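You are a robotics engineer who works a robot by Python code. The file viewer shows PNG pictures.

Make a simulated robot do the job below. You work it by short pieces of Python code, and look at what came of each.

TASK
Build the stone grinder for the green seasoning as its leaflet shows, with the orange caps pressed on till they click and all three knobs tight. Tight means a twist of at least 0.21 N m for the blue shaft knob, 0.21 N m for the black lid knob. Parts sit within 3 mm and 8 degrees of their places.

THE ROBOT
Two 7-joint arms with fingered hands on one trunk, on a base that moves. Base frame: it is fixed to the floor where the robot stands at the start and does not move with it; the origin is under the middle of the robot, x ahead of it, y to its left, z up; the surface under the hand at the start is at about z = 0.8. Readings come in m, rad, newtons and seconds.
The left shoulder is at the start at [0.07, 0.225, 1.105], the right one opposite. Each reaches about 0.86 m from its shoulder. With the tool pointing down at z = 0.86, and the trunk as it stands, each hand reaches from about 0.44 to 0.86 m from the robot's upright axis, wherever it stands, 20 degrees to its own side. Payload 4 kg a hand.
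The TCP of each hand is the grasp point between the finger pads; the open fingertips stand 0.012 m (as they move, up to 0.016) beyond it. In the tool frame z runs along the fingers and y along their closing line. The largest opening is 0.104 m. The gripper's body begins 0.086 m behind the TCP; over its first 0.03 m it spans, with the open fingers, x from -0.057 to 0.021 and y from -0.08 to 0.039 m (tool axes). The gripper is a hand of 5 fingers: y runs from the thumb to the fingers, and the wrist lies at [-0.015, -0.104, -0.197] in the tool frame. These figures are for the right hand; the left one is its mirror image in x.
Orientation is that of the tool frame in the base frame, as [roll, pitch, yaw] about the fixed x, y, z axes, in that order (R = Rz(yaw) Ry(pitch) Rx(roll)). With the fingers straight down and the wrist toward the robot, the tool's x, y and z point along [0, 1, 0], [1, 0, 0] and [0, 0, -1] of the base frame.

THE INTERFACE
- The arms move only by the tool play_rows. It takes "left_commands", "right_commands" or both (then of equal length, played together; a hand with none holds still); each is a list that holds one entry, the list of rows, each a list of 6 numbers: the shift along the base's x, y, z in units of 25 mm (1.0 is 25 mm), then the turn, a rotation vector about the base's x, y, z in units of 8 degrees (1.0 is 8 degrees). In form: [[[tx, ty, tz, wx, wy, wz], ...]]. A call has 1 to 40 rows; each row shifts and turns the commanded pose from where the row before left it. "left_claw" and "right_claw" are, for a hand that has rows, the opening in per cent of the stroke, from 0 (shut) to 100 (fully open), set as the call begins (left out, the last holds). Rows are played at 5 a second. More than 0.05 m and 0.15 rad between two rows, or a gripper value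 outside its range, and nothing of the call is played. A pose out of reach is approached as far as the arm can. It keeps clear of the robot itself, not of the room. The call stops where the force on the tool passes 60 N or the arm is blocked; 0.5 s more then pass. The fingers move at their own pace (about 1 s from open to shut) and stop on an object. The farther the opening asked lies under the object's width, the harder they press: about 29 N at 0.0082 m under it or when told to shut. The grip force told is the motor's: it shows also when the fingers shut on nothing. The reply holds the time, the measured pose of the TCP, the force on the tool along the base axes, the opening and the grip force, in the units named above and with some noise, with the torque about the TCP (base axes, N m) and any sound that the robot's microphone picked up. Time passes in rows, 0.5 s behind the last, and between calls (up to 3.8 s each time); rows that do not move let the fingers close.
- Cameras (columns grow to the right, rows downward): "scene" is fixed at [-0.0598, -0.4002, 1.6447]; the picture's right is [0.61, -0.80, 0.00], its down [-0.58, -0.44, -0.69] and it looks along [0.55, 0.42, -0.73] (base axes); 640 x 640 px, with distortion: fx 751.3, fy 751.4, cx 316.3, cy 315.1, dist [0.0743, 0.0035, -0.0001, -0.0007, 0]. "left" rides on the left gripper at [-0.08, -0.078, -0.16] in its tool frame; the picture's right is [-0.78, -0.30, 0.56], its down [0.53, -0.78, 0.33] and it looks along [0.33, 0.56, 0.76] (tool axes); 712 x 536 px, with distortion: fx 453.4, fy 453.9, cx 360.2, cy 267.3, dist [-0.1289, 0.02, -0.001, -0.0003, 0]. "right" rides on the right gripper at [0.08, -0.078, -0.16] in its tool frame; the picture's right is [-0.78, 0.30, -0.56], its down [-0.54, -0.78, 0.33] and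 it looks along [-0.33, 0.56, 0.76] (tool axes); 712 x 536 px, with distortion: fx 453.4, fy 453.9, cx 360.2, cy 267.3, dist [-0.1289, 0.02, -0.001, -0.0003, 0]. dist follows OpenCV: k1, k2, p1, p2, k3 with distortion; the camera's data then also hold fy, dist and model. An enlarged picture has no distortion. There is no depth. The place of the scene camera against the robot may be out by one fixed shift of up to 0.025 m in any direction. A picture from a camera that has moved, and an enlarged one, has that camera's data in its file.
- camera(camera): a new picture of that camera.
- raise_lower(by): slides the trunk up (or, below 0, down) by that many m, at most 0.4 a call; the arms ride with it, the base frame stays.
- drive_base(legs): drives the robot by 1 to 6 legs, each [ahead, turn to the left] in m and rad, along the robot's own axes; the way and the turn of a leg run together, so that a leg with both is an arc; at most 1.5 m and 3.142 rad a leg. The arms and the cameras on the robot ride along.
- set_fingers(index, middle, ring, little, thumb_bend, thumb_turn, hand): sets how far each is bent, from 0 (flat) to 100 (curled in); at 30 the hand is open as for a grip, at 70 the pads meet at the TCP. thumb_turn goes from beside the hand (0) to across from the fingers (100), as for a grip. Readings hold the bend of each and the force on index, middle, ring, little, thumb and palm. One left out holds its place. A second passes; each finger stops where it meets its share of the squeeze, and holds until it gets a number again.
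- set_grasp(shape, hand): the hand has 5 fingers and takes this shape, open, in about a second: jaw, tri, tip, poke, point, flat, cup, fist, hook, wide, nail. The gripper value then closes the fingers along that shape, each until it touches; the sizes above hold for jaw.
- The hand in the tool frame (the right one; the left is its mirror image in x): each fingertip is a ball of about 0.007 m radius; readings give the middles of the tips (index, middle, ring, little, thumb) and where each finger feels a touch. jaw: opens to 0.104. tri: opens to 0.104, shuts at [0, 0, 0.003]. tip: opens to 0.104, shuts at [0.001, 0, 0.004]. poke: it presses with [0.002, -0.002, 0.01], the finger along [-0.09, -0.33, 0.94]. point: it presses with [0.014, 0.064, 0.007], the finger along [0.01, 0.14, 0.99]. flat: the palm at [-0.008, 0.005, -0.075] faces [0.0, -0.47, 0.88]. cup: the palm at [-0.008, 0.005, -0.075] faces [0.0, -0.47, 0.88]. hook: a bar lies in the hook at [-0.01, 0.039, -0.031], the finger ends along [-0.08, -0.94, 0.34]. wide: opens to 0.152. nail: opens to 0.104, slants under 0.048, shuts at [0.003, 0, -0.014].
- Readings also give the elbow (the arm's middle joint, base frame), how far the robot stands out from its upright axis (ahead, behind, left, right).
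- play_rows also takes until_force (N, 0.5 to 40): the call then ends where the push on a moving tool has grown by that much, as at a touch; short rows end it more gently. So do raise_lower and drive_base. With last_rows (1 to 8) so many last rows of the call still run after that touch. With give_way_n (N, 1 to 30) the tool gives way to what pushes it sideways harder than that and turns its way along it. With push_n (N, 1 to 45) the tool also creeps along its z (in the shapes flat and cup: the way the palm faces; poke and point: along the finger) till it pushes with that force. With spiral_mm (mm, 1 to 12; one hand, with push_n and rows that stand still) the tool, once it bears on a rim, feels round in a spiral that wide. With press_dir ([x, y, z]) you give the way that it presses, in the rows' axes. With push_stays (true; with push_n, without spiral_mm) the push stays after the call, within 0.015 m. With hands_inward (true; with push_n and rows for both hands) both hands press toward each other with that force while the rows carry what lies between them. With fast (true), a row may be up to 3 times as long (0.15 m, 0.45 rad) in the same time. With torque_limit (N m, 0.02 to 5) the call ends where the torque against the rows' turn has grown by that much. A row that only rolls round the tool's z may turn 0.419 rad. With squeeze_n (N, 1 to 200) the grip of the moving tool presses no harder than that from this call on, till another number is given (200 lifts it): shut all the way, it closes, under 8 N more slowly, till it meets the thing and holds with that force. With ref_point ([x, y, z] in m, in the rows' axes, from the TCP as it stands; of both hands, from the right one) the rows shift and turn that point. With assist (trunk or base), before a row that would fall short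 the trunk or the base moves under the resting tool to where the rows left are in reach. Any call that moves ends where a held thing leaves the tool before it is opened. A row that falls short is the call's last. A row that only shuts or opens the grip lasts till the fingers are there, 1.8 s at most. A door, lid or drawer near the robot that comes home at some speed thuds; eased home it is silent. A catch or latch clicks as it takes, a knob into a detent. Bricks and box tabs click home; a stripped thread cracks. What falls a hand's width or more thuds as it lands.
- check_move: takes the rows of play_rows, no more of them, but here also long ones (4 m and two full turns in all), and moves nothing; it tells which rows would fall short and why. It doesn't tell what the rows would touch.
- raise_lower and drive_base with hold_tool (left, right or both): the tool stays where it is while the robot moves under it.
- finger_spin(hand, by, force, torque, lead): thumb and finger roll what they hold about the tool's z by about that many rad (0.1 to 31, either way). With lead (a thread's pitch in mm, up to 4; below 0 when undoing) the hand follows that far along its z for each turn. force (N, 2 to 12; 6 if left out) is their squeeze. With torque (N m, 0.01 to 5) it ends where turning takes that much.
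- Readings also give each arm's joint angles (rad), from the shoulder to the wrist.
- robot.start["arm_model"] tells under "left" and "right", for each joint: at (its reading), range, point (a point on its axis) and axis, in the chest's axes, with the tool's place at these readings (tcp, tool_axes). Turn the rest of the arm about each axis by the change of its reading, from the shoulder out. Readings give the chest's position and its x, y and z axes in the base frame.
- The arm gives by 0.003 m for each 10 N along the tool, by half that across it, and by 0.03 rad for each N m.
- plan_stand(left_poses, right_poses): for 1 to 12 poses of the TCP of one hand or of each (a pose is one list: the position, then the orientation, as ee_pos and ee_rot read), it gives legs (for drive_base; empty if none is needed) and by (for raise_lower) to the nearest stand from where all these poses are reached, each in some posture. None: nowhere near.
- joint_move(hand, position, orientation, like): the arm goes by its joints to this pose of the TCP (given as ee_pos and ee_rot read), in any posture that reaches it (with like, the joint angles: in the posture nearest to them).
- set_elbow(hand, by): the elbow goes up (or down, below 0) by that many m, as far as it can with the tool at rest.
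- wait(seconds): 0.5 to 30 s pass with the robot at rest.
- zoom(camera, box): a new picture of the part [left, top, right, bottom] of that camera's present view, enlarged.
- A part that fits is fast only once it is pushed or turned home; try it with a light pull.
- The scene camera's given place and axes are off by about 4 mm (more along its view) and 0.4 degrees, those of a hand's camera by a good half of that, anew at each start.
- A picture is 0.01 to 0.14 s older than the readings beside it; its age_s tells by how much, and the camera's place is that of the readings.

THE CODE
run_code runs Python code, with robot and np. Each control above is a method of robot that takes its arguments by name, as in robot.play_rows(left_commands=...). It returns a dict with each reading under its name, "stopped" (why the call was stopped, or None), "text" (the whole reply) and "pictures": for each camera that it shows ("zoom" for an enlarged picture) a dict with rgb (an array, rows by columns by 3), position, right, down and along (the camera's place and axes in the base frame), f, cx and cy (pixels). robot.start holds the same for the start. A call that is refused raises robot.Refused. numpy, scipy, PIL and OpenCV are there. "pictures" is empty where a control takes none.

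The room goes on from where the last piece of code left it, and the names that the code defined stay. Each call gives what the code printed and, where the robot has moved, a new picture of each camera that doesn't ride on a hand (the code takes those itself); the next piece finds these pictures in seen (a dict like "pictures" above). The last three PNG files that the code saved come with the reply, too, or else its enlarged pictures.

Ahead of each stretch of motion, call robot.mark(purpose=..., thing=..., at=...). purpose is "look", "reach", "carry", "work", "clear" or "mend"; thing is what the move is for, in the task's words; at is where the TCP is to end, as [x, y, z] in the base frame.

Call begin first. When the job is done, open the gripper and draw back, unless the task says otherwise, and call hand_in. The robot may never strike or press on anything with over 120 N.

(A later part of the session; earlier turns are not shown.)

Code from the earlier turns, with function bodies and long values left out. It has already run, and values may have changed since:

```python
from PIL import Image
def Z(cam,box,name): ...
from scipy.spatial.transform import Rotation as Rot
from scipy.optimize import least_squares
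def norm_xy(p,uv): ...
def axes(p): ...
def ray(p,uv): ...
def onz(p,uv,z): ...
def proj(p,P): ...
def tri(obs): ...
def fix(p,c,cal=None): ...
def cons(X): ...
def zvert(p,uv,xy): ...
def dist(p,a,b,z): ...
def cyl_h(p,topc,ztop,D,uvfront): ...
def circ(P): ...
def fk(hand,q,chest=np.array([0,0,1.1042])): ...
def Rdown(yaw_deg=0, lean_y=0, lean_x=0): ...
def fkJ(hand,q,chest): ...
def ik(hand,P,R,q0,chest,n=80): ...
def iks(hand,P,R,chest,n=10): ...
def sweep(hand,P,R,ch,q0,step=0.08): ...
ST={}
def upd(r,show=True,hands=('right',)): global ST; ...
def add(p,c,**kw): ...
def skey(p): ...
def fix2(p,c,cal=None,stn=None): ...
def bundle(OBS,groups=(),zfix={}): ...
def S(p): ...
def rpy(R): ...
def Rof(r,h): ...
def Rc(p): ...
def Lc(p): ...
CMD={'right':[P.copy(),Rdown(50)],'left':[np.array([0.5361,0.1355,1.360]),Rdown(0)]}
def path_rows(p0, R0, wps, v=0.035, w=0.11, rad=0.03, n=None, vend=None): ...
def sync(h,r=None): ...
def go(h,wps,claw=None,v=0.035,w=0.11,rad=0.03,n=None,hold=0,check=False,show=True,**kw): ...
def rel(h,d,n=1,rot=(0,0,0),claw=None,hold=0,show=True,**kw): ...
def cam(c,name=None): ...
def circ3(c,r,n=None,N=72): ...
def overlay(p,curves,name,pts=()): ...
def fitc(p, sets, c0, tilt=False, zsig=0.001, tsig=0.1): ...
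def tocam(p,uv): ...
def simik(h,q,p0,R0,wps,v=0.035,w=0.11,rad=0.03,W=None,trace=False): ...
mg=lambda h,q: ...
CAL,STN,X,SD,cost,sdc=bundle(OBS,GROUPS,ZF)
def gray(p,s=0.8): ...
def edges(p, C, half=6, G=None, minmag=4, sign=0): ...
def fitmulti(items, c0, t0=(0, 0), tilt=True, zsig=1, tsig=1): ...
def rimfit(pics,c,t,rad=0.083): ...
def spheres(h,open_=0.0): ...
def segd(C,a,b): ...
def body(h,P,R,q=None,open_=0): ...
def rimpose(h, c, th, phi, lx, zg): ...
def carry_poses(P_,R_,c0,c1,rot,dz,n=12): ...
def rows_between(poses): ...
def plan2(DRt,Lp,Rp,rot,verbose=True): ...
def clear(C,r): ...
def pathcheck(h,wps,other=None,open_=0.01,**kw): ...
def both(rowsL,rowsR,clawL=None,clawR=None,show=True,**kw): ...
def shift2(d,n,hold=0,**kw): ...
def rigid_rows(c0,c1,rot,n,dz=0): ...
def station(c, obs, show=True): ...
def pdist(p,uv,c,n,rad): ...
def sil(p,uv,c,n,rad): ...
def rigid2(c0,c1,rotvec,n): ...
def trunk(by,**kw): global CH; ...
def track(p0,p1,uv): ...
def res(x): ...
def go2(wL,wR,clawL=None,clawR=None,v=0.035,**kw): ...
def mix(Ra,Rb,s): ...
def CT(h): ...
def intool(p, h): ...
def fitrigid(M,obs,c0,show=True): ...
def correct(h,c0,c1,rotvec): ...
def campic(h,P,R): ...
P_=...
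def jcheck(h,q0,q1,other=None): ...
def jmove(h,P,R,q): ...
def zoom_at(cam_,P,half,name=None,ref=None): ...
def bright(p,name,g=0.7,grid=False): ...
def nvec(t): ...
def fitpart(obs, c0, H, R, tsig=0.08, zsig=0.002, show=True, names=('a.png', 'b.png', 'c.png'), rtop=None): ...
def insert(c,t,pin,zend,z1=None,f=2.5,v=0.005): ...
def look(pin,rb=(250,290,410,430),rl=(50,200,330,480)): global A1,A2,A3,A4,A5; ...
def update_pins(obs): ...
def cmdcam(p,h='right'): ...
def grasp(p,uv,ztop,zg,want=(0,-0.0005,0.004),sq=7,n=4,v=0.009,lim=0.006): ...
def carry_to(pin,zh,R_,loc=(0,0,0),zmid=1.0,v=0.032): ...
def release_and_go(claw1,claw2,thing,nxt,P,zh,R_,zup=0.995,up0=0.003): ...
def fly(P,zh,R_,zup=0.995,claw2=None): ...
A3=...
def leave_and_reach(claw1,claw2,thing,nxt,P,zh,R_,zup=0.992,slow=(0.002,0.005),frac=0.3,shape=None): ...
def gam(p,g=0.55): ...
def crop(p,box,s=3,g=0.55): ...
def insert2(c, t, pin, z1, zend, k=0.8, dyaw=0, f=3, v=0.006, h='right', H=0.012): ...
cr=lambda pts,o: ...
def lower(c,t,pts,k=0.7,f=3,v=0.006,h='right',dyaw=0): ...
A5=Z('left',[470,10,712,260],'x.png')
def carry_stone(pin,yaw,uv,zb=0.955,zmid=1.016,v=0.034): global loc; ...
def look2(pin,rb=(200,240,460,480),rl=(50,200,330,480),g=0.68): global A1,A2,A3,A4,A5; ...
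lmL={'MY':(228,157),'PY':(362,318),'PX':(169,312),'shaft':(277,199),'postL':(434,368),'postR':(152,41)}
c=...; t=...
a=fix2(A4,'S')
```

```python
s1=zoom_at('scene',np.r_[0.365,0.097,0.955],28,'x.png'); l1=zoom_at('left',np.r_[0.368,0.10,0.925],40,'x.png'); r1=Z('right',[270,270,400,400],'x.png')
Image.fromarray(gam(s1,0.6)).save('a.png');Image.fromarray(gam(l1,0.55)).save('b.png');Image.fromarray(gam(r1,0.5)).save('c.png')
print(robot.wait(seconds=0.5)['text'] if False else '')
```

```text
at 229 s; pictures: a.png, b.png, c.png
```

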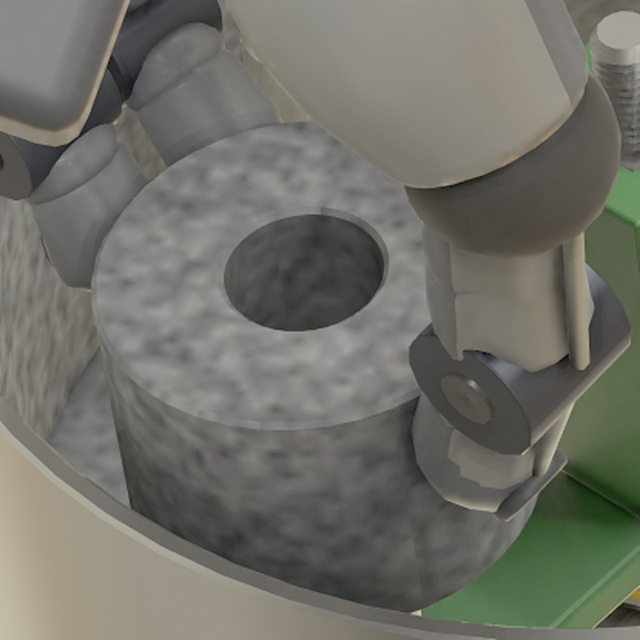

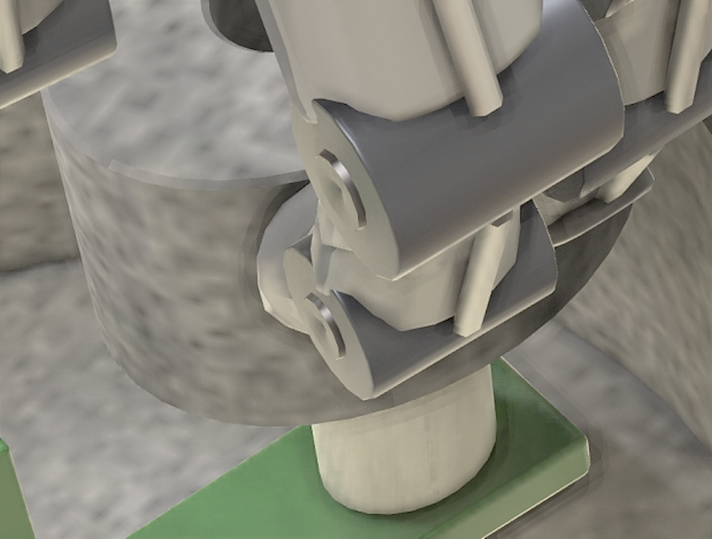

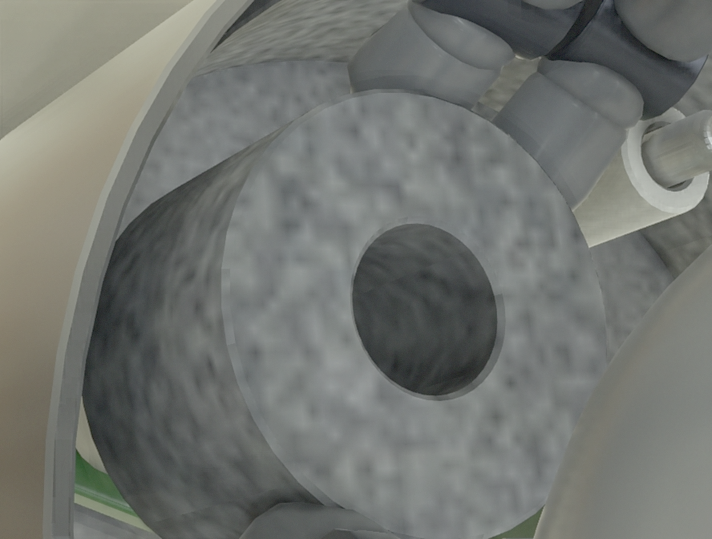

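```python
for Rr in (0.0225,0.023,0.0235):
  for Hh in (0.034,0.035,0.036):
    print(Rr,Hh)
    c,t=fitpart([(A1,'R',{'lm':{'PY':(561,135)}}),(r1,'R',{'top':(Rr-0.0005,[(230,290),(395,93),(545,170),(605,330),(300,470)]),'top2':(0.009,[(349,290),(410,218),(504,315),(440,401)]),'side':[(200,177),(250,148)],'bot':(Rr,[(84,370),(100,450),(140,520)],0.0005)}),(A5,'L',{'lm':lmL}),
     (A4,'S',{'lm':{'shaft':(490,138)}}),(s1,'S',{'top':(Rr-0.0005,[(95,285),(150,180),(270,124),(290,425),(150,392),(400,402)]),'top2':(0.009,[(220,283),(320,208),(390,260),(295,331)]),'side':[(108,390),(126,490)],'bot':(Rr,[(440,600),(490,565),(525,520)],0.0005)}),
     (l1,'L',{'top':(Rr-0.0005,[(55,110),(115,162),(220,181),(290,173)]),'side':[(60,170),(85,270)],'bot':(Rr,[(125,372),(190,413),(270,426),(360,416),(520,342),(590,278),(625,220)],0.0005),'cyl':('MX',0.008,[(313,435),(320,470),(492,375),(496,425)])})],np.r_[X['MX'][:2],0.928],Hh,Rr,tsig=0.2)
```

```text
0.0225 0.034
bottom [0.3658 0.0983 0.9281] tilt [ 0.5 -0.5] sd [0.14 0.18 0.19] [0.3 0.2]
  R lm [4, 1] | R top [0, 1, 1, 0, 0] | R top2 [2, 1, 0, 2] | R side [-1, 0] | R bot [-3, 0, 5] | L lm [-1, 1, -1, 0, 0, 0, -2, 0, 0, 0, -2, 2] | S lm [0, 0] | S top [5, 4, 4, 2, 8, 4] | S top2 [1, 2, 3, -1] | S side [4, 4] | S bot [1, 1, 1] | L top [2, 1, 1, 1] | L side [2, 2] | L bot [1, -2, -2, -2, -1, 1, 2] | L cyl [0, 0, 1, 0]
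0.0225 0.035
bottom [0.3657 0.0987 0.9273] tilt [ 0.9 -0.4] sd [0.15 0.2  0.2 ] [0.3 0.2]
  R lm [3, 2] | R top [1, 1, 1, 0, 0] | R top2 [3, 1, 0, 2] | R side [-2, 0] | R bot [-5, -2, 4] | L lm [-2, 1, -1, -1, 1, 0, -2, 0, 0, -1, -2, 3] | S lm [0, 0] | S top [3, 1, 1, 3, 8, 5] | S top2 [0, 0, 4, 0] | S side [2, 2] | S bot [-2, -1, 1] | L top [1, 1, 4, 5] | L side [1, 3] | L bot [0, -4, -5, -4, -3, 0, 1] | L cyl [0, 0, 2, 0]
0.0225 0.036
bottom [0.3657 0.0989 0.9264] tilt [ 1.2 -0.4] sd [0.15 0.2  0.22] [0.3 0.2]
  R lm [3, 2] | R top [1, 1, 1, 0, 0] | R top2 [3, 1, 0, 2] | R side [-2, 0] | R bot [-7, -4, 2] | L lm [-2, 1, -1, -2, 1, 0, -2, 0, -1, -2, -3, 3] | S lm [0, 0] | S top [2, 0, 0, 3, 8, 5] | S top2 [-1, 0, 5, 0] | S side [1, 1] | S bot [-6, -4, 0] | L top [0, 4, 8, 10] | L side [1, 3] | L bot [0, -5, -7, -6, -4, -1, 1] | L cyl [0, 0, 3, 0]
0.023 0.034
bottom [0.3656 0.0979 0.9286] tilt [ 0.1 -0.4] sd [0.12 0.17 0.17] [0.2 0.2]
  R lm [1, 2] | R top [0, 0, 1, -2, -1] | R top2 [5, 3, 1, 3] | R side [-1, -1] | R bot [-2, 0, 4] | L lm [-1, 1, -1, -1, 1, -1, -1, -1, 0, -1, -1, 1] | S lm [0, 0] | S top [0, 0, 0, 1, 5, 3] | S top2 [1, 0, 3, 0] | S side [0, 1] | S bot [-2, -3, -3] | L top [0, 1, 1, 1] | L side [0, 0] | L bot [0, 0, 0, 0, -1, 0, -1] | L cyl [0, 0, 1, 0]
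0.023 0.035
bottom [0.3654 0.0978 0.9278] tilt [ 0.1 -0.3] sd [0.14 0.19 0.2 ] [0.3 0.2]
  R lm [1, 2] | R top [1, 0, 1, -1, 0] | R top2 [5, 3, 1, 3] | R side [-1, -1] | R bot [-5, -3, 1] | L lm [-1, 1, -1, -1, 1, -1, -1, 0, 0, -1, -1, 2] | S lm [0, 0] | S top [0, 0, 0, 1, 5, 3] | S top2 [1, 0, 3, 1] | S side [0, 0] | S bot [-8, -8, -7] | L top [0, 2, 3, 4] | L side [0, 0] | L bot [0, -2, -2, -2, -2, 0, 0] | L cyl [0, 0, 2, 0]
0.023 0.036
bottom [0.3653 0.0977 0.927 ] tilt [ 0.4 -0.3] sd [0.15 0.2  0.22] [0.2 0.2]
  R lm [1, 2] | R top [1, 1, 1, -1, 1] | R top2 [5, 3, 1, 4] | R side [-1, -1] | R bot [-7, -5, 0] | L lm [-1, 1, -1, -2, 2, -1, -1, 0, -1, -1, -1, 2] | S lm [0, 0] | S top [0, 0, 0, 1, 5, 2] | S top2 [1, 0, 2, 0] | S side [-1, 0] | S bot [-13, -12, -10] | L top [1, 5, 8, 9] | L side [-1, 1] | L bot [0, -3, -3, -3, -2, 0, 0] | L cyl [0, 0, 2, 0]
0.0235 0.034
bottom [0.3654 0.097  0.929 ] tilt [-0.7 -0.4] sd [0.14 0.18 0.17] [0.2 0.2]
  R lm [0, 3] | R top [0, 0, 0, -4, -1] | R top2 [7, 4, 1, 4] | R side [0, 0] | R bot [-2, -1, 2] | L lm [0, 1, -1, 0, 1, -1, 0, 0, 1, 0, 0, 1] | S lm [0, 0] | S top [-3, -1, -1, -2, 1, 1] | S top2 [2, 1, 2, 1] | S side [-3, 0] | S bot [-8, -9, -12] | L top [-1, 1, 0, -1] | L side [-3, -4] | L bot [-2, 0, 1, 1, 0, -1, -3] | L cyl [1, 0, 1, -1]
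0.0235 0.035
bottom [0.3652 0.0967 0.9282] tilt [-0.8 -0.2] sd [0.14 0.18 0.18] [0.2 0.2]
  R lm [0, 2] | R top [1, 0, 1, -2, 1] | R top2 [7, 4, 1, 5] | R side [0, 0] | R bot [-5, -4, 0] | L lm [0, 0, -1, -1, 2, -1, 0, 0, 0, -1, 1, 1] | S lm [0, 0] | S top [-3, 0, -1, -1, 2, 1] | S top2 [2, 1, 1, 1] | S side [-3, 0] | S bot [-14, -15, -16] | L top [-1, 2, 2, 1] | L side [-2, -3] | L bot [-2, 0, 0, 0, -1, 0, -2] | L cyl [1, 1, 1, 0]
0.0235 0.036
bottom [0.365  0.0965 0.9275] tilt [-0.8  0. ] sd [0.15 0.2  0.2 ] [0.3 0.2]
  R lm [0, 2] | R top [2, 0, 1, -1, 3] | R top2 [8, 3, 2, 7] | R side [0, 0] | R bot [-6, -5, -1] | L lm [0, 0, -1, -1, 2, -1, 0, 0, 0, -1, 1, 2] | S lm [0, 0] | S top [-3, 0, -1, -1, 3, 1] | S top2 [3, 1, 1, 1] | S side [-2, -1] | S bot [-20, -21, -20] | L top [0, 4, 6, 6] | L side [-2, -2] | L bot [-1, -1, -1, -1, -1, 0, -2] | L cyl [1, 1, 2, 0]
at 229 s; pictures: none, as the robot has not moved
```

```python
c=np.array([0.3656,0.0979,0.9286]);t=np.radians([0.1,-0.4])
sync('right') if False else None
print(CMD['right'][0])
r=lower(c,t,[(0.3644,0.0976,0.9300),(0.3642,0.0975,0.926),(0.3642,0.0975,0.908)],v=0.004)
look2(X['MX'])
```

```text
[0.3644 0.0986 0.9581]
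t 230.7 stopped: stopped in row 4 (right hand): the force on the tool changed by as much as was asked; the commanded pose now lies on the row's line, as far along as the tool got
 right pos [0.3629, 0.0983, 0.9574] rot [3.132, -0.001, 3.038] F [-0.2, -0.5, -0.7] T [-0.02, -0.01, -0.03] w 0.0384 gf 11.2 ff [5.3, 5.1, 0.0, 0.0, 9.7, 0.0] q [ 1.16  0.32 -1.6   1.72  1.2  -0.82 -0.06] elbow [0.3026, -0.3093, 1.1926]
 {'right_touch': [[0.0073, 0.0209, 0.0035], [-0.0069, 0.0214, 0.0033], None, None, [0.0004, -0.0225, 0.0037]], "right joints allow a turn about the tool's z of": [2.967, -2.443], 'stopped in row 4 (right hand)': "the force on the tool changed by as much as was asked; the commanded pose now lies on the row's line, as far along as the tool got"}
part bottom now about 0.9279
at 231 s; pictures: scene, a.png, b.png, c.png
```

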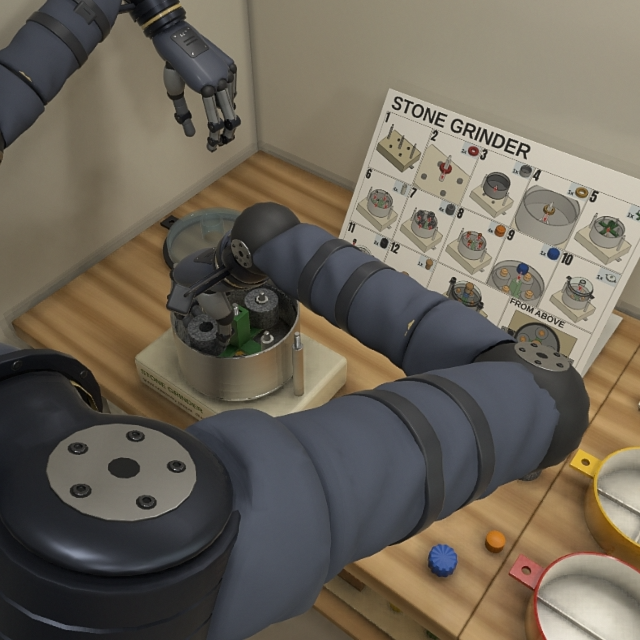

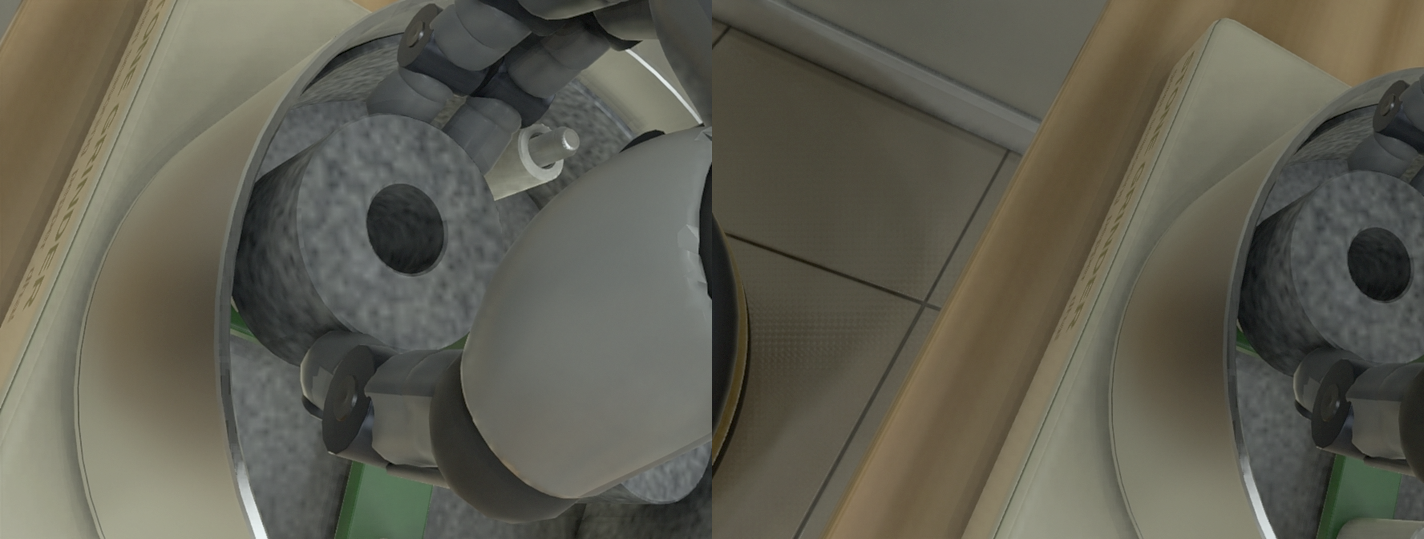

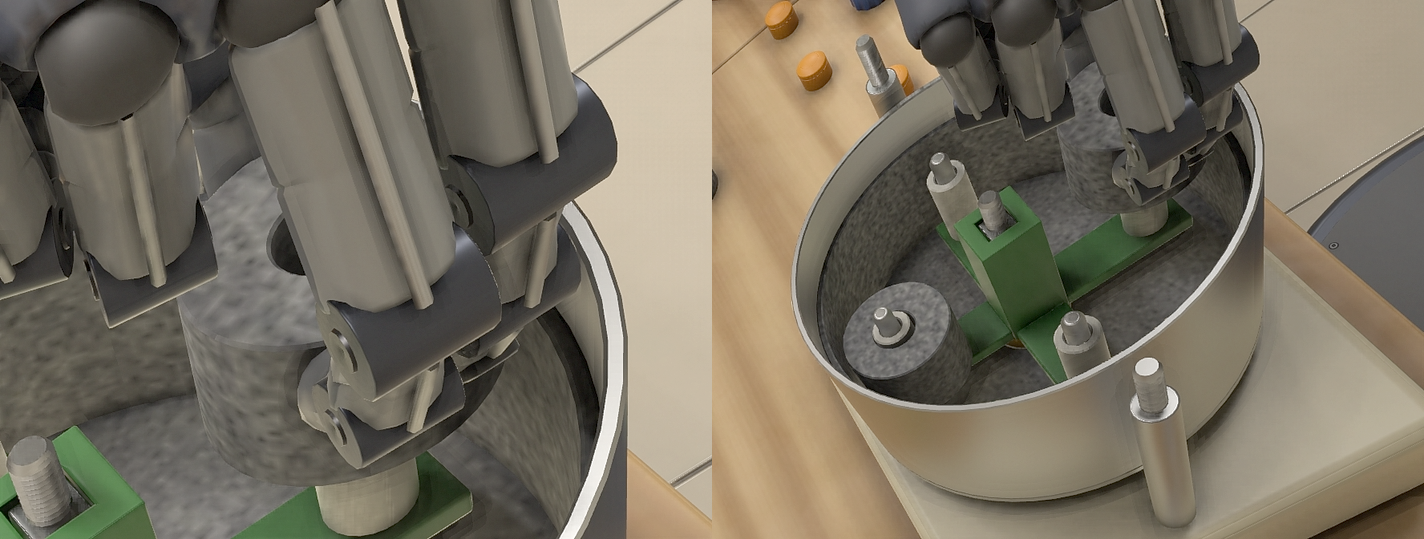

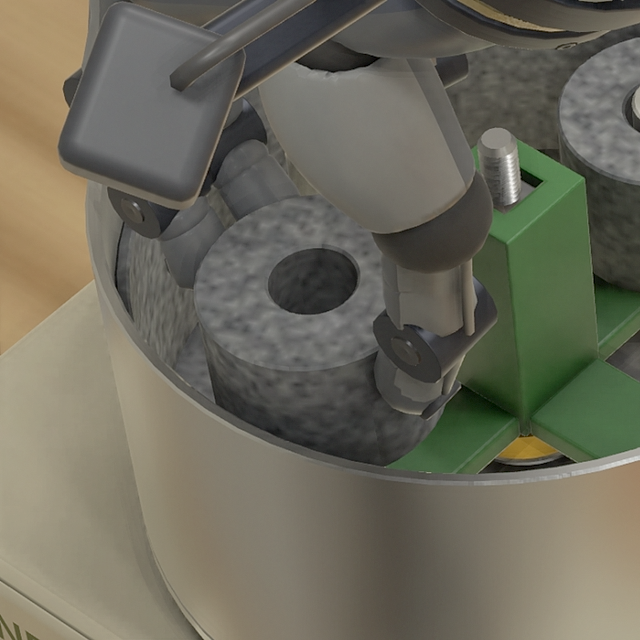

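```python
s1=zoom_at('scene',np.r_[0.365,0.097,0.955],28,'x.png'); l1=zoom_at('left',np.r_[0.368,0.10,0.925],40,'x.png'); r1=Z('right',[270,270,400,400],'x.png')
Image.fromarray(gam(s1,0.6)).save('a.png');Image.fromarray(gam(l1,0.55)).save('b.png');Image.fromarray(gam(r1,0.5)).save('c.png')
```

```text
at 231 s; pictures: a.png, b.png, c.png
```

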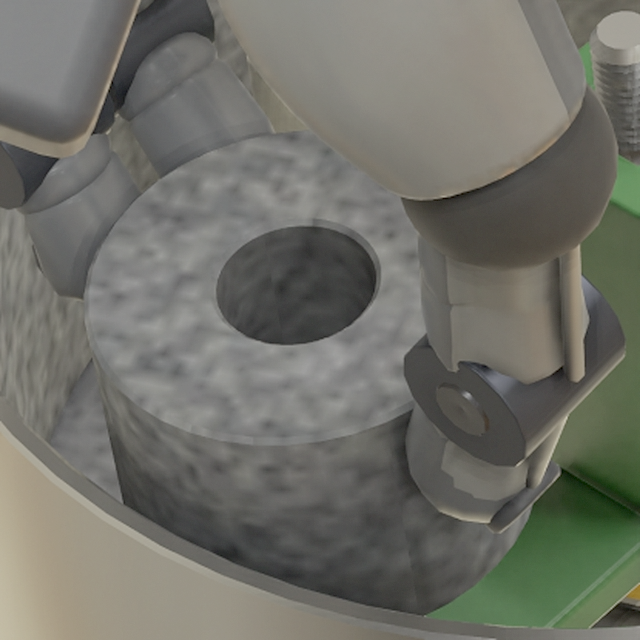

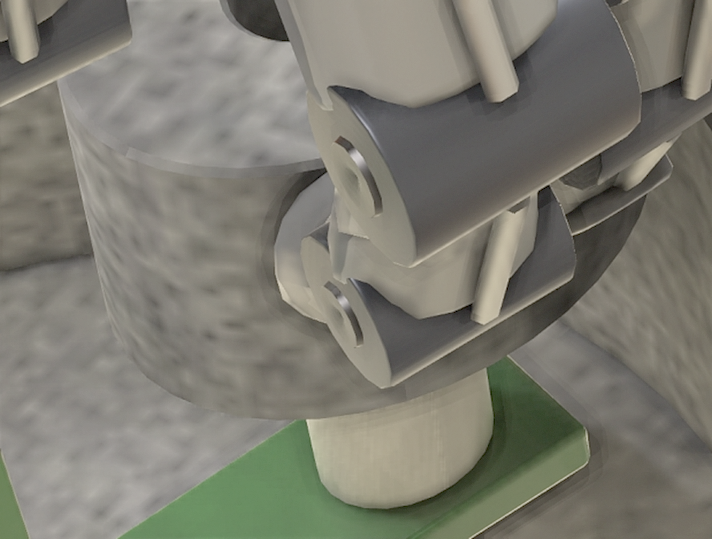

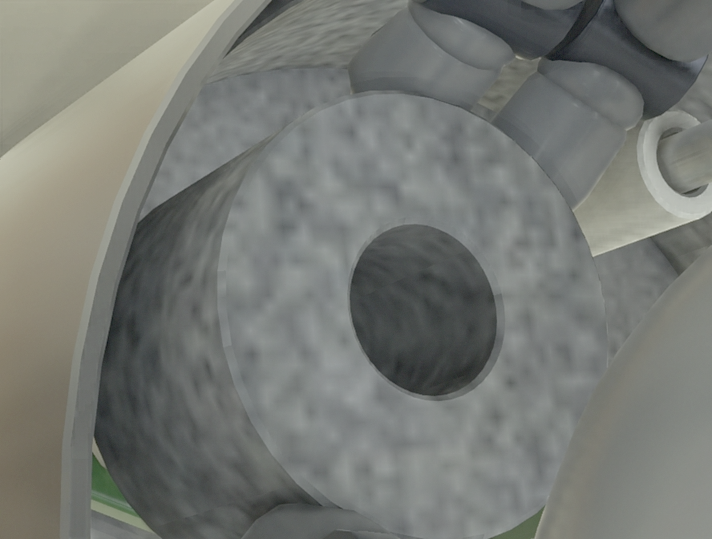

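```python
Rr=0.023;Hh=0.034
lmL={'MY':(227,157),'PY':(361,318),'PX':(169,313),'shaft':(277,199),'postL':(434,368),'postR':(152,41)}
update_pins([(A5,'L',lmL)])
c,t=fitpart([(A1,'R',{'lm':{'PY':(569,139)}}),(r1,'R',{'top':(Rr-0.0005,[(226,290),(395,94),(545,170),(607,330),(297,470)]),'top2':(0.009,[(345,290),(408,219),(504,315),(440,401)]),'side':[(200,182),(250,150)],'bot':(Rr,[(104,450),(142,520)],0.0005)}),(A5,'L',{'lm':lmL}),
     (A4,'S',{'lm':{'shaft':(496,138)}}),(s1,'S',{'top':(Rr-0.0005,[(89,298),(145,190),(265,135),(285,439),(145,406),(395,415)]),'top2':(0.009,[(214,295),(313,220),(381,272),(288,345)]),'side':[(101,395),(122,495)],'bot':(Rr,[(440,605),(490,570),(522,530)],0.0005)}),
     (l1,'L',{'top':(Rr-0.0005,[(68,98),(130,149),(235,167),(305,161)]),'side':[(75,170),(98,270)],'bot':(Rr,[(138,368),(205,407),(285,419),(370,410),(535,333),(602,268),(637,210)],0.0005)})],np.r_[X['MX'][:2],0.928],Hh,Rr,tsig=0.2)
print(X['MX'])
a=fix2(l1,'L')
def fitsleeve(a,sil_uv,bot_uv,c0,rad=0.008,z=0.8927):
    def res(x):
        cc=np.r_[x[:2],z]; return np.r_[sil(a,sil_uv,cc,nvec(x[2:4]),rad)*0.0003*a['f']/np.linalg.norm(cc-a['position']),pdist(a,bot_uv,cc+[0,0,0.0003],x[2:4],rad),x[2:4]/0.02]
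    s=least_squares(res,np.r_[c0[:2],0,0],x_scale=0.001); print('sleeve bottom',s.x[:2],'tilt',np.degrees(s.x[2:]),s.fun.round(1)); return s.x
for rad in (0.0078,0.008): fitsleeve(a,[(307,428),(315,465),(487,375),(492,420)],[(335,496),(380,508),(430,499),(475,465)],X['MX'],rad)
overlay(a,[circ3(c,0.023,t,120),circ3(c,0.00875,t,60),circ3(np.r_[X['MX'][:2],0.8927],0.008,(0,0),60),circ3(np.r_[X['MX'][:2],0.929],0.008,(0,0),60)],'a.png')
```

```text
cross turn 0.0 deg shift [0.0001 0.0002] res [ 0.   1.1 -0.  -0.2 -0.  -1.5 -0.8 -0.7  1.1  0.1 -0.3  1. ]
bottom [0.3646 0.0976 0.9282] tilt [ 0.3 -1.3] sd [0.16 0.19 0.2 ] [0.2 0.2]
  R lm [0, 1] | R top [0, 0, 1, -2, -1] | R top2 [6, 2, 0, 2] | R side [-1, 0] | R bot [-3, 2] | L lm [0, 1, 0, -1, 0, -1, -1, 0, 0, -1, -1, 2] | S lm [0, 0] | S top [-1, 1, -1, 0, 3, 2] | S top2 [0, 0, 1, 1] | S side [0, -1] | S bot [-5, -4, -2] | L top [2, 0, 0, 1] | L side [-1, -1] | L bot [-1, -1, 0, 1, 0, -1, -1]
[0.3644 0.0973 0.9394]
sleeve bottom [0.3644 0.0973] tilt [0.0904 0.2934] [ 2.4  2.1  2.   1.2 -0.2 -1.3  0.9  0.4  0.1  0.3]
sleeve bottom [0.3642 0.0971] tilt [-0.2718  0.1637] [ 1.1  0.6  0.3 -0.2 -0.8 -0.9  1.3  0.1 -0.2  0.1]
at 231 s; pictures: a.png
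```

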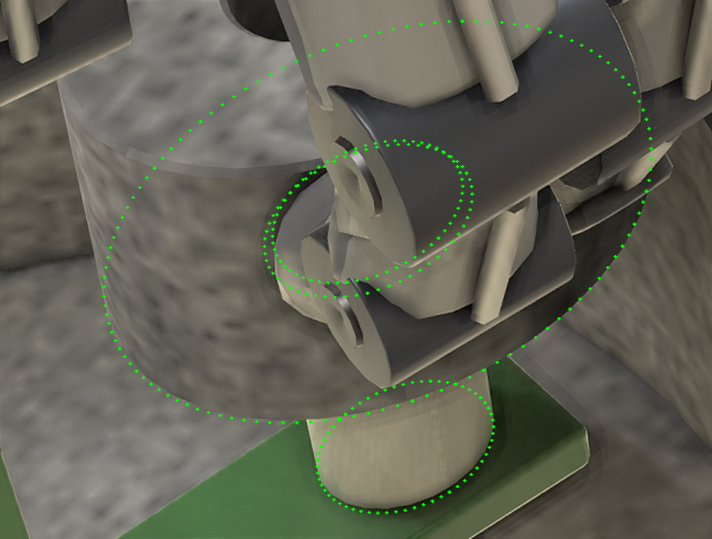

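```python
robot.mark(purpose='carry',thing='stone roller',at=CMD['right'][0].round(3).tolist())
r=rel('right',[0,0,0],n=1,claw=47)
look2(X['MX'])
```

```text
t 232.0 stopped: None
 right pos [0.3629, 0.0984, 0.9574] rot [3.13, 0.001, 3.038] F [1.1, 0.5, 0.2] T [0.01, -0.04, -0.03] w 0.0485 gf 0.0 ff [0.1, 0.1, 0.0, 0.0, 0.0, 0.1] q [ 1.16  0.32 -1.6   1.72  1.2  -0.82 -0.07] elbow [0.3026, -0.3093, 1.1926]
 {'right_mean force': [0.08, -0.27, -0.43], "right joints allow a turn about the tool's z of": [2.967, -2.443]}
at 232 s; pictures: scene, a.png, b.png, c.png
```

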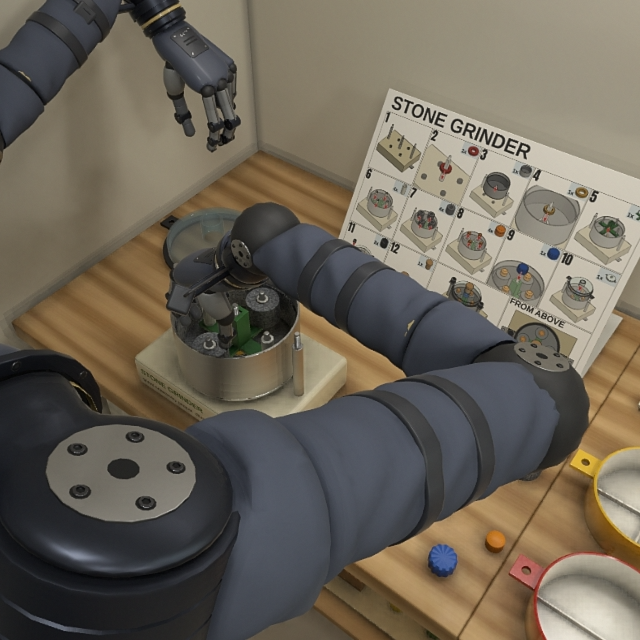

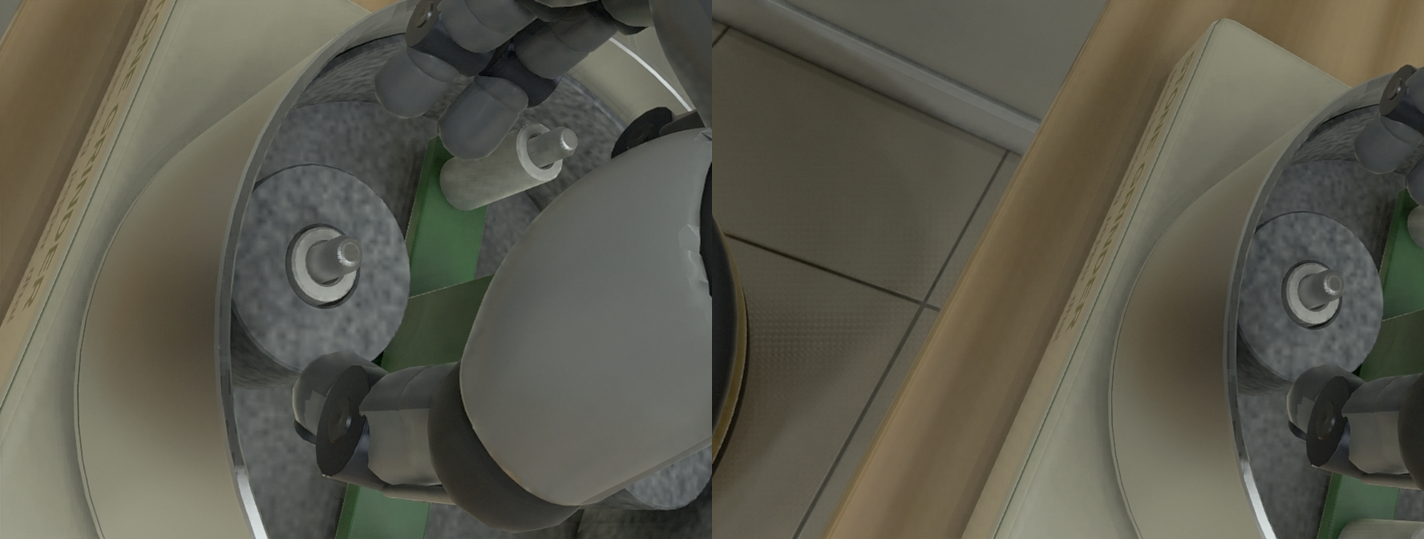

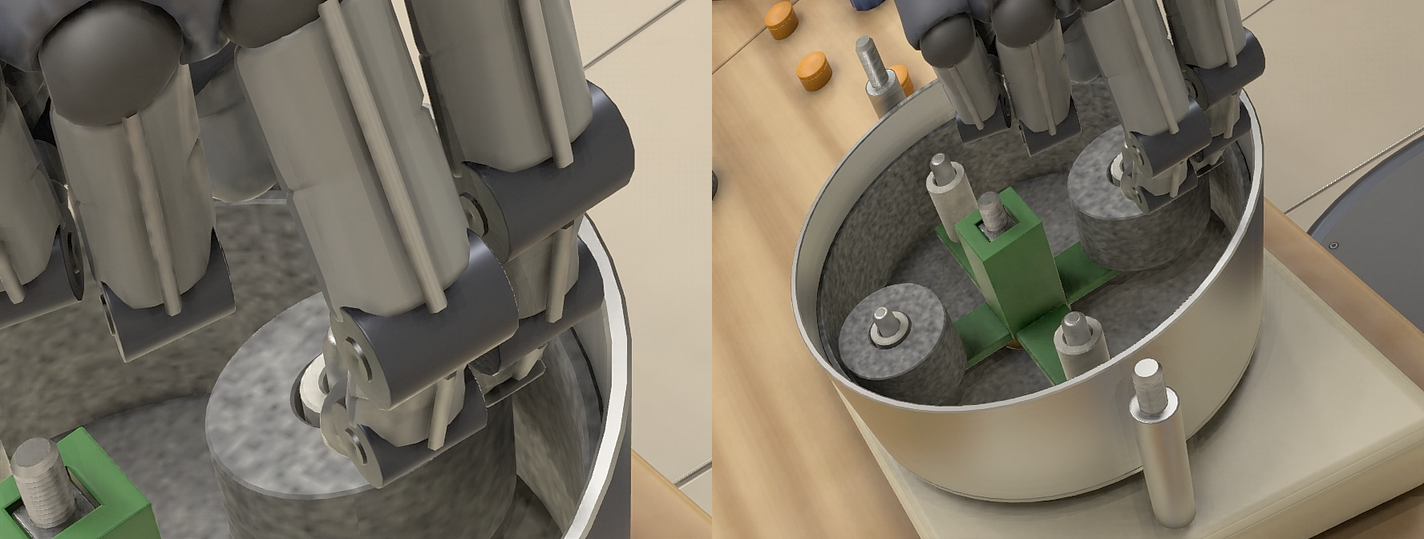

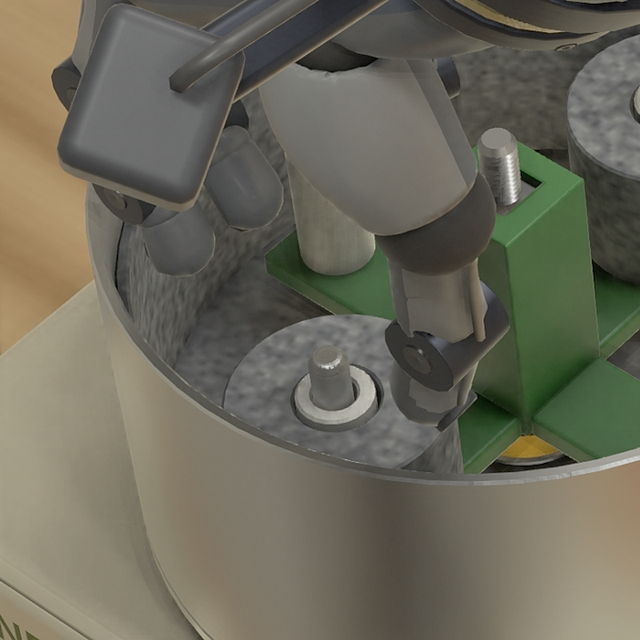

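```python
def fly2(thing,P,zh,R_,claw,zup=0.995,dend=0.04):
    h='right';p0,R0=CMD[h]; tgt=np.r_[P[:2],zh]; u=(tgt-p0)*[1,1,0];D=np.linalg.norm(u);u/=D
    w=[(np.r_[p0[:2],zup+0.003],None),(np.r_[(tgt-max(dend,D-0.2)*u)[:2],zup-0.005],mix(R0,R_,0.7)),(np.r_[tgt[:2],zh+0.045],R_),(tgt,R_)]
    pc=pathcheck(h,w,open_=0.03);print(pc)
    assert pc[0]['margin']>0.03 and pc[0]['err']>-0.002 and pc[0]['pR']>-0.002
    robot.mark(purpose='reach',thing=thing,at=np.array(P).round(3).tolist())
    return go(h,w,claw=claw,rad=0.03,hold=1)
r=fly2('stone roller',X['st3'],0.862,Rdown(15),62)
H1=Z('right',[200,240,460,480],'x.png'); A5=Z('left',[470,10,712,260],'x.png')
Image.fromarray(np.hstack([gam(H1,0.65),gam(A5,0.75)])).save('a.png')
```

```text
({'wall': 0.316, 'pL': 0.091, 'pR': 0.023, 'sh': 0.053, 'margin': 0.59, 'err': -0.0002}, array([ 0.94,  0.78, -1.44,  1.49,  0.68, -0.69,  0.77]), array([ 0.212, -0.443,  1.173]), 18)
t 236.0 stopped: None
 right pos [0.5316, -0.219, 0.8644] rot [-3.138, 0.002, 1.836] F [-0.2, -0.1, -0.1] T [0.02, 0.01, 0.01] w 0.0637 gf 0.1 ff [0.0, 0.1, 0.0, 0.0, 0.0, 0.0] q [ 0.94  0.78 -1.44  1.49  0.69 -0.69  0.76] elbow [0.2107, -0.4432, 1.1743]
 {"right joints allow a turn about the tool's z of": [2.443, -0.349]}
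at 236 s; pictures: scene, x.png, a.png
```

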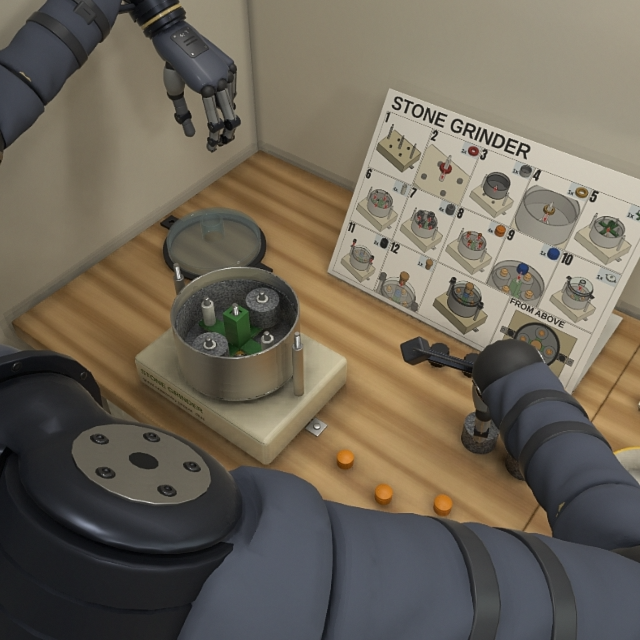

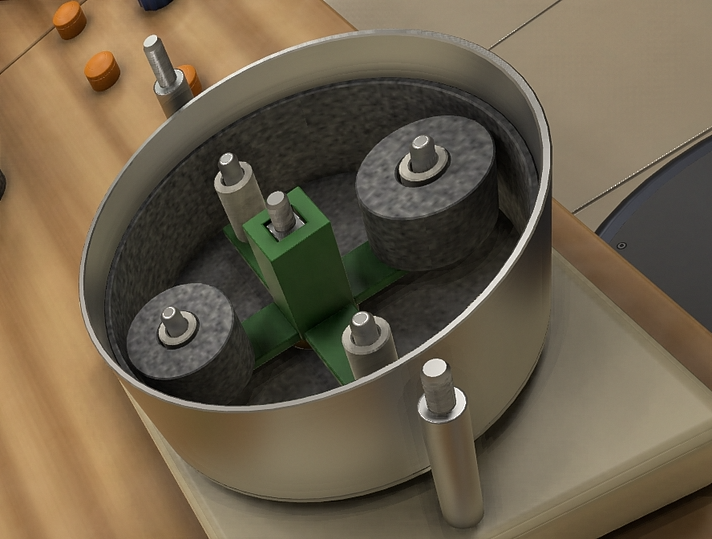

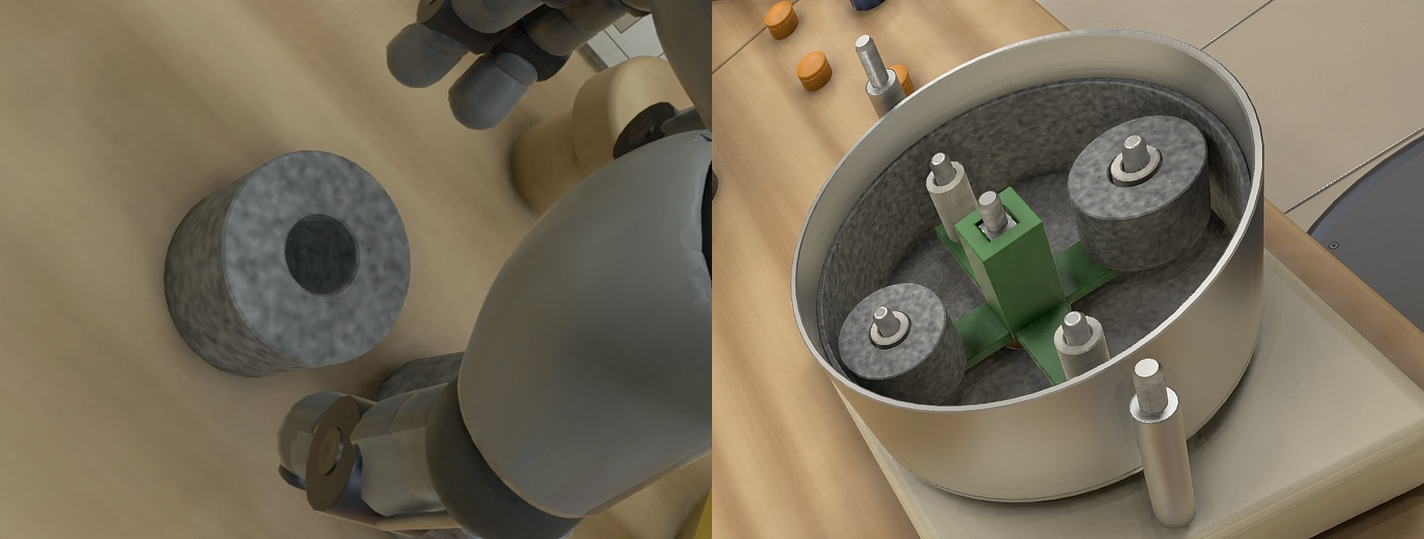

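```python
def meanpose(h='right',n=6):
    P_=[];Rs=[]
    for i in range(n):
        r=robot.camera(camera=h); P_.append(r[h+'_ee_pos']); Rs.append(Rof(r,h))
    return np.array(P_),Rot.from_matrix(Rs).mean().as_matrix()
P_,Rm=meanpose(); print(P_,CMD['right'][0],np.degrees(Rot.from_matrix(Rm@CMD['right'][1].T).as_rotvec()))
```

```text
Traceback (most recent call last):
  File "code138", line 6, in <module>
    P_,Rm=meanpose(); print(P_,CMD['right'][0],np.degrees(Rot.from_matrix(Rm@CMD['right'][1].T).as_rotvec()))
          ~~~~~~~~^^
  File "code138", line 4, in meanpose
    r=robot.camera(camera=h); P_.append(r[h+'_ee_pos']); Rs.append(Rof(r,h))
                                        ~^^^^^^^^^^^^^
KeyError: 'right_ee_pos'
at 236 s; pictures: none, as the robot has not moved
```

```python
CMD['right'][0]=np.array(ST['right_ee_pos'],float)+[0.0003,-0.0003,0.0005]
r=grasp(H1,(322,254),0.8345,0.831,want=(0.0005,0,0.004),sq=11,n=4)
G1=Z('right',[200,240,460,480],'a.png')
```

```text
thing at [ 0.5321 -0.2176  0.8345] shift [0.0003 0.0012]
t 240.0 stopped: None
 right pos [0.5326, -0.2158, 0.8292] rot [-3.139, 0.002, 1.836] F [-0.4, 0.5, 0.2] T [0.01, -0.03, 0.03] w 0.0381 gf 9.7 ff [4.1, 4.5, 0.0, 0.0, 8.3, 0.0] q [ 0.89  0.73 -1.44  1.39  0.65 -0.63  0.76] elbow [0.2122, -0.4325, 1.1578]
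 {'right_mean force': [-0.06, 0.0, 0.08], 'right_touch': [[0.0058, 0.0191, 0.0041], [-0.0067, 0.0206, 0.0044], None, None, [0.0003, -0.0232, 0.0031]], "right joints allow a turn about the tool's z of": [2.269, -0.175]}
[[0.0092, 0.0249, 0.0043], [-0.0089, 0.0253, 0.0044], [-0.026, -0.0069, -0.0605], [-0.0364, -0.0076, -0.067], [0.0, -0.0286, 0.0025]]
at 240 s; pictures: scene, a.png
```

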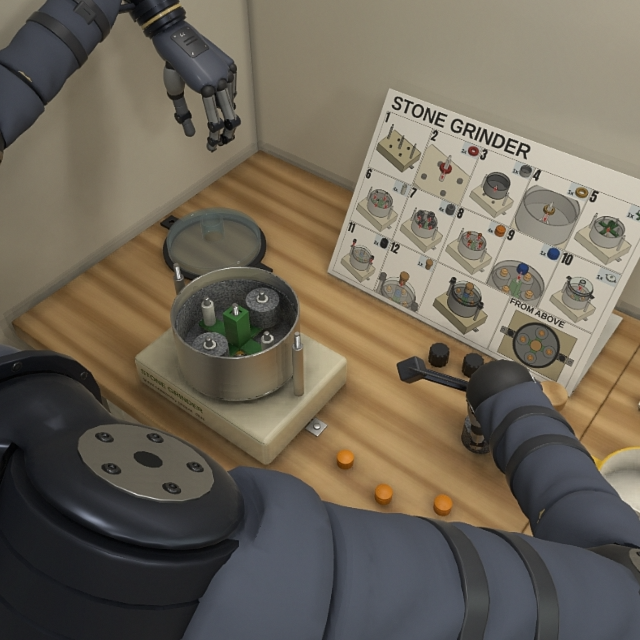

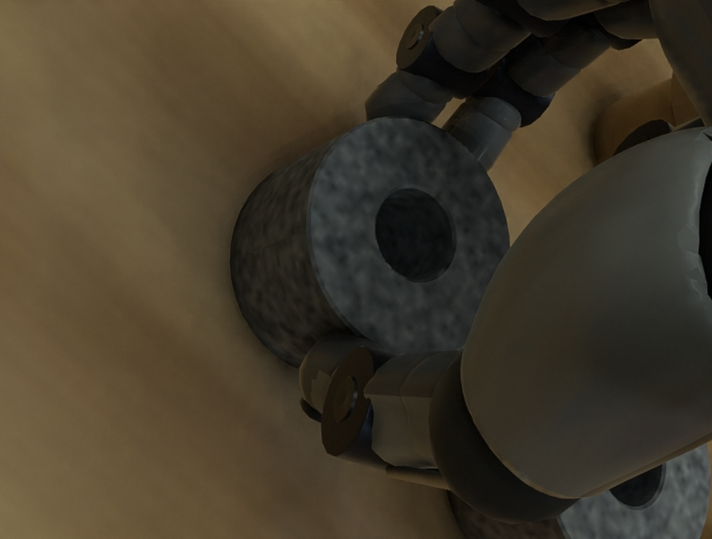

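```python
CMD['right'][0]=(CMD['right'][0]+np.array(ST['right_ee_pos'],float))/2
r=carry_stone(X['PY'],0,(416,234),zb=0.956); look2(X['PY'])
```

```text
[ 0.5313 -0.2176  0.835 ] [-0.0003 -0.0012 -0.0049]
({'wall': 0.201, 'pL': 0.049, 'pR': 0.031, 'sh': 0.048, 'margin': 0.31, 'err': -0.0002}, array([ 1.06, -0.09, -1.48,  1.53,  0.41, -1.66,  1.51]), array([ 0.296, -0.175,  1.16 ]), 18)
t 244.1 stopped: None
 right pos [0.4182, 0.1502, 0.9851] rot [-3.141, 0.002, 1.572] F [-0.3, -0.3, -1.0] T [0.0, -0.02, -0.03] w 0.0382 gf 11.0 ff [4.0, 4.8, 0.0, 0.0, 9.2, 0.1] q [ 1.11 -0.09 -1.53  1.53  0.46 -1.63  1.55] elbow [0.3025, -0.1755, 1.1728]
 {'right_touch': [[0.0073, 0.0204, 0.0036], [-0.0065, 0.0215, 0.0033], None, None, [-0.0018, -0.0228, 0.0026]], "right joints allow a turn about the tool's z of": [0.524, -2.618]}
at 244 s; pictures: scene, a.png, b.png, c.png
```

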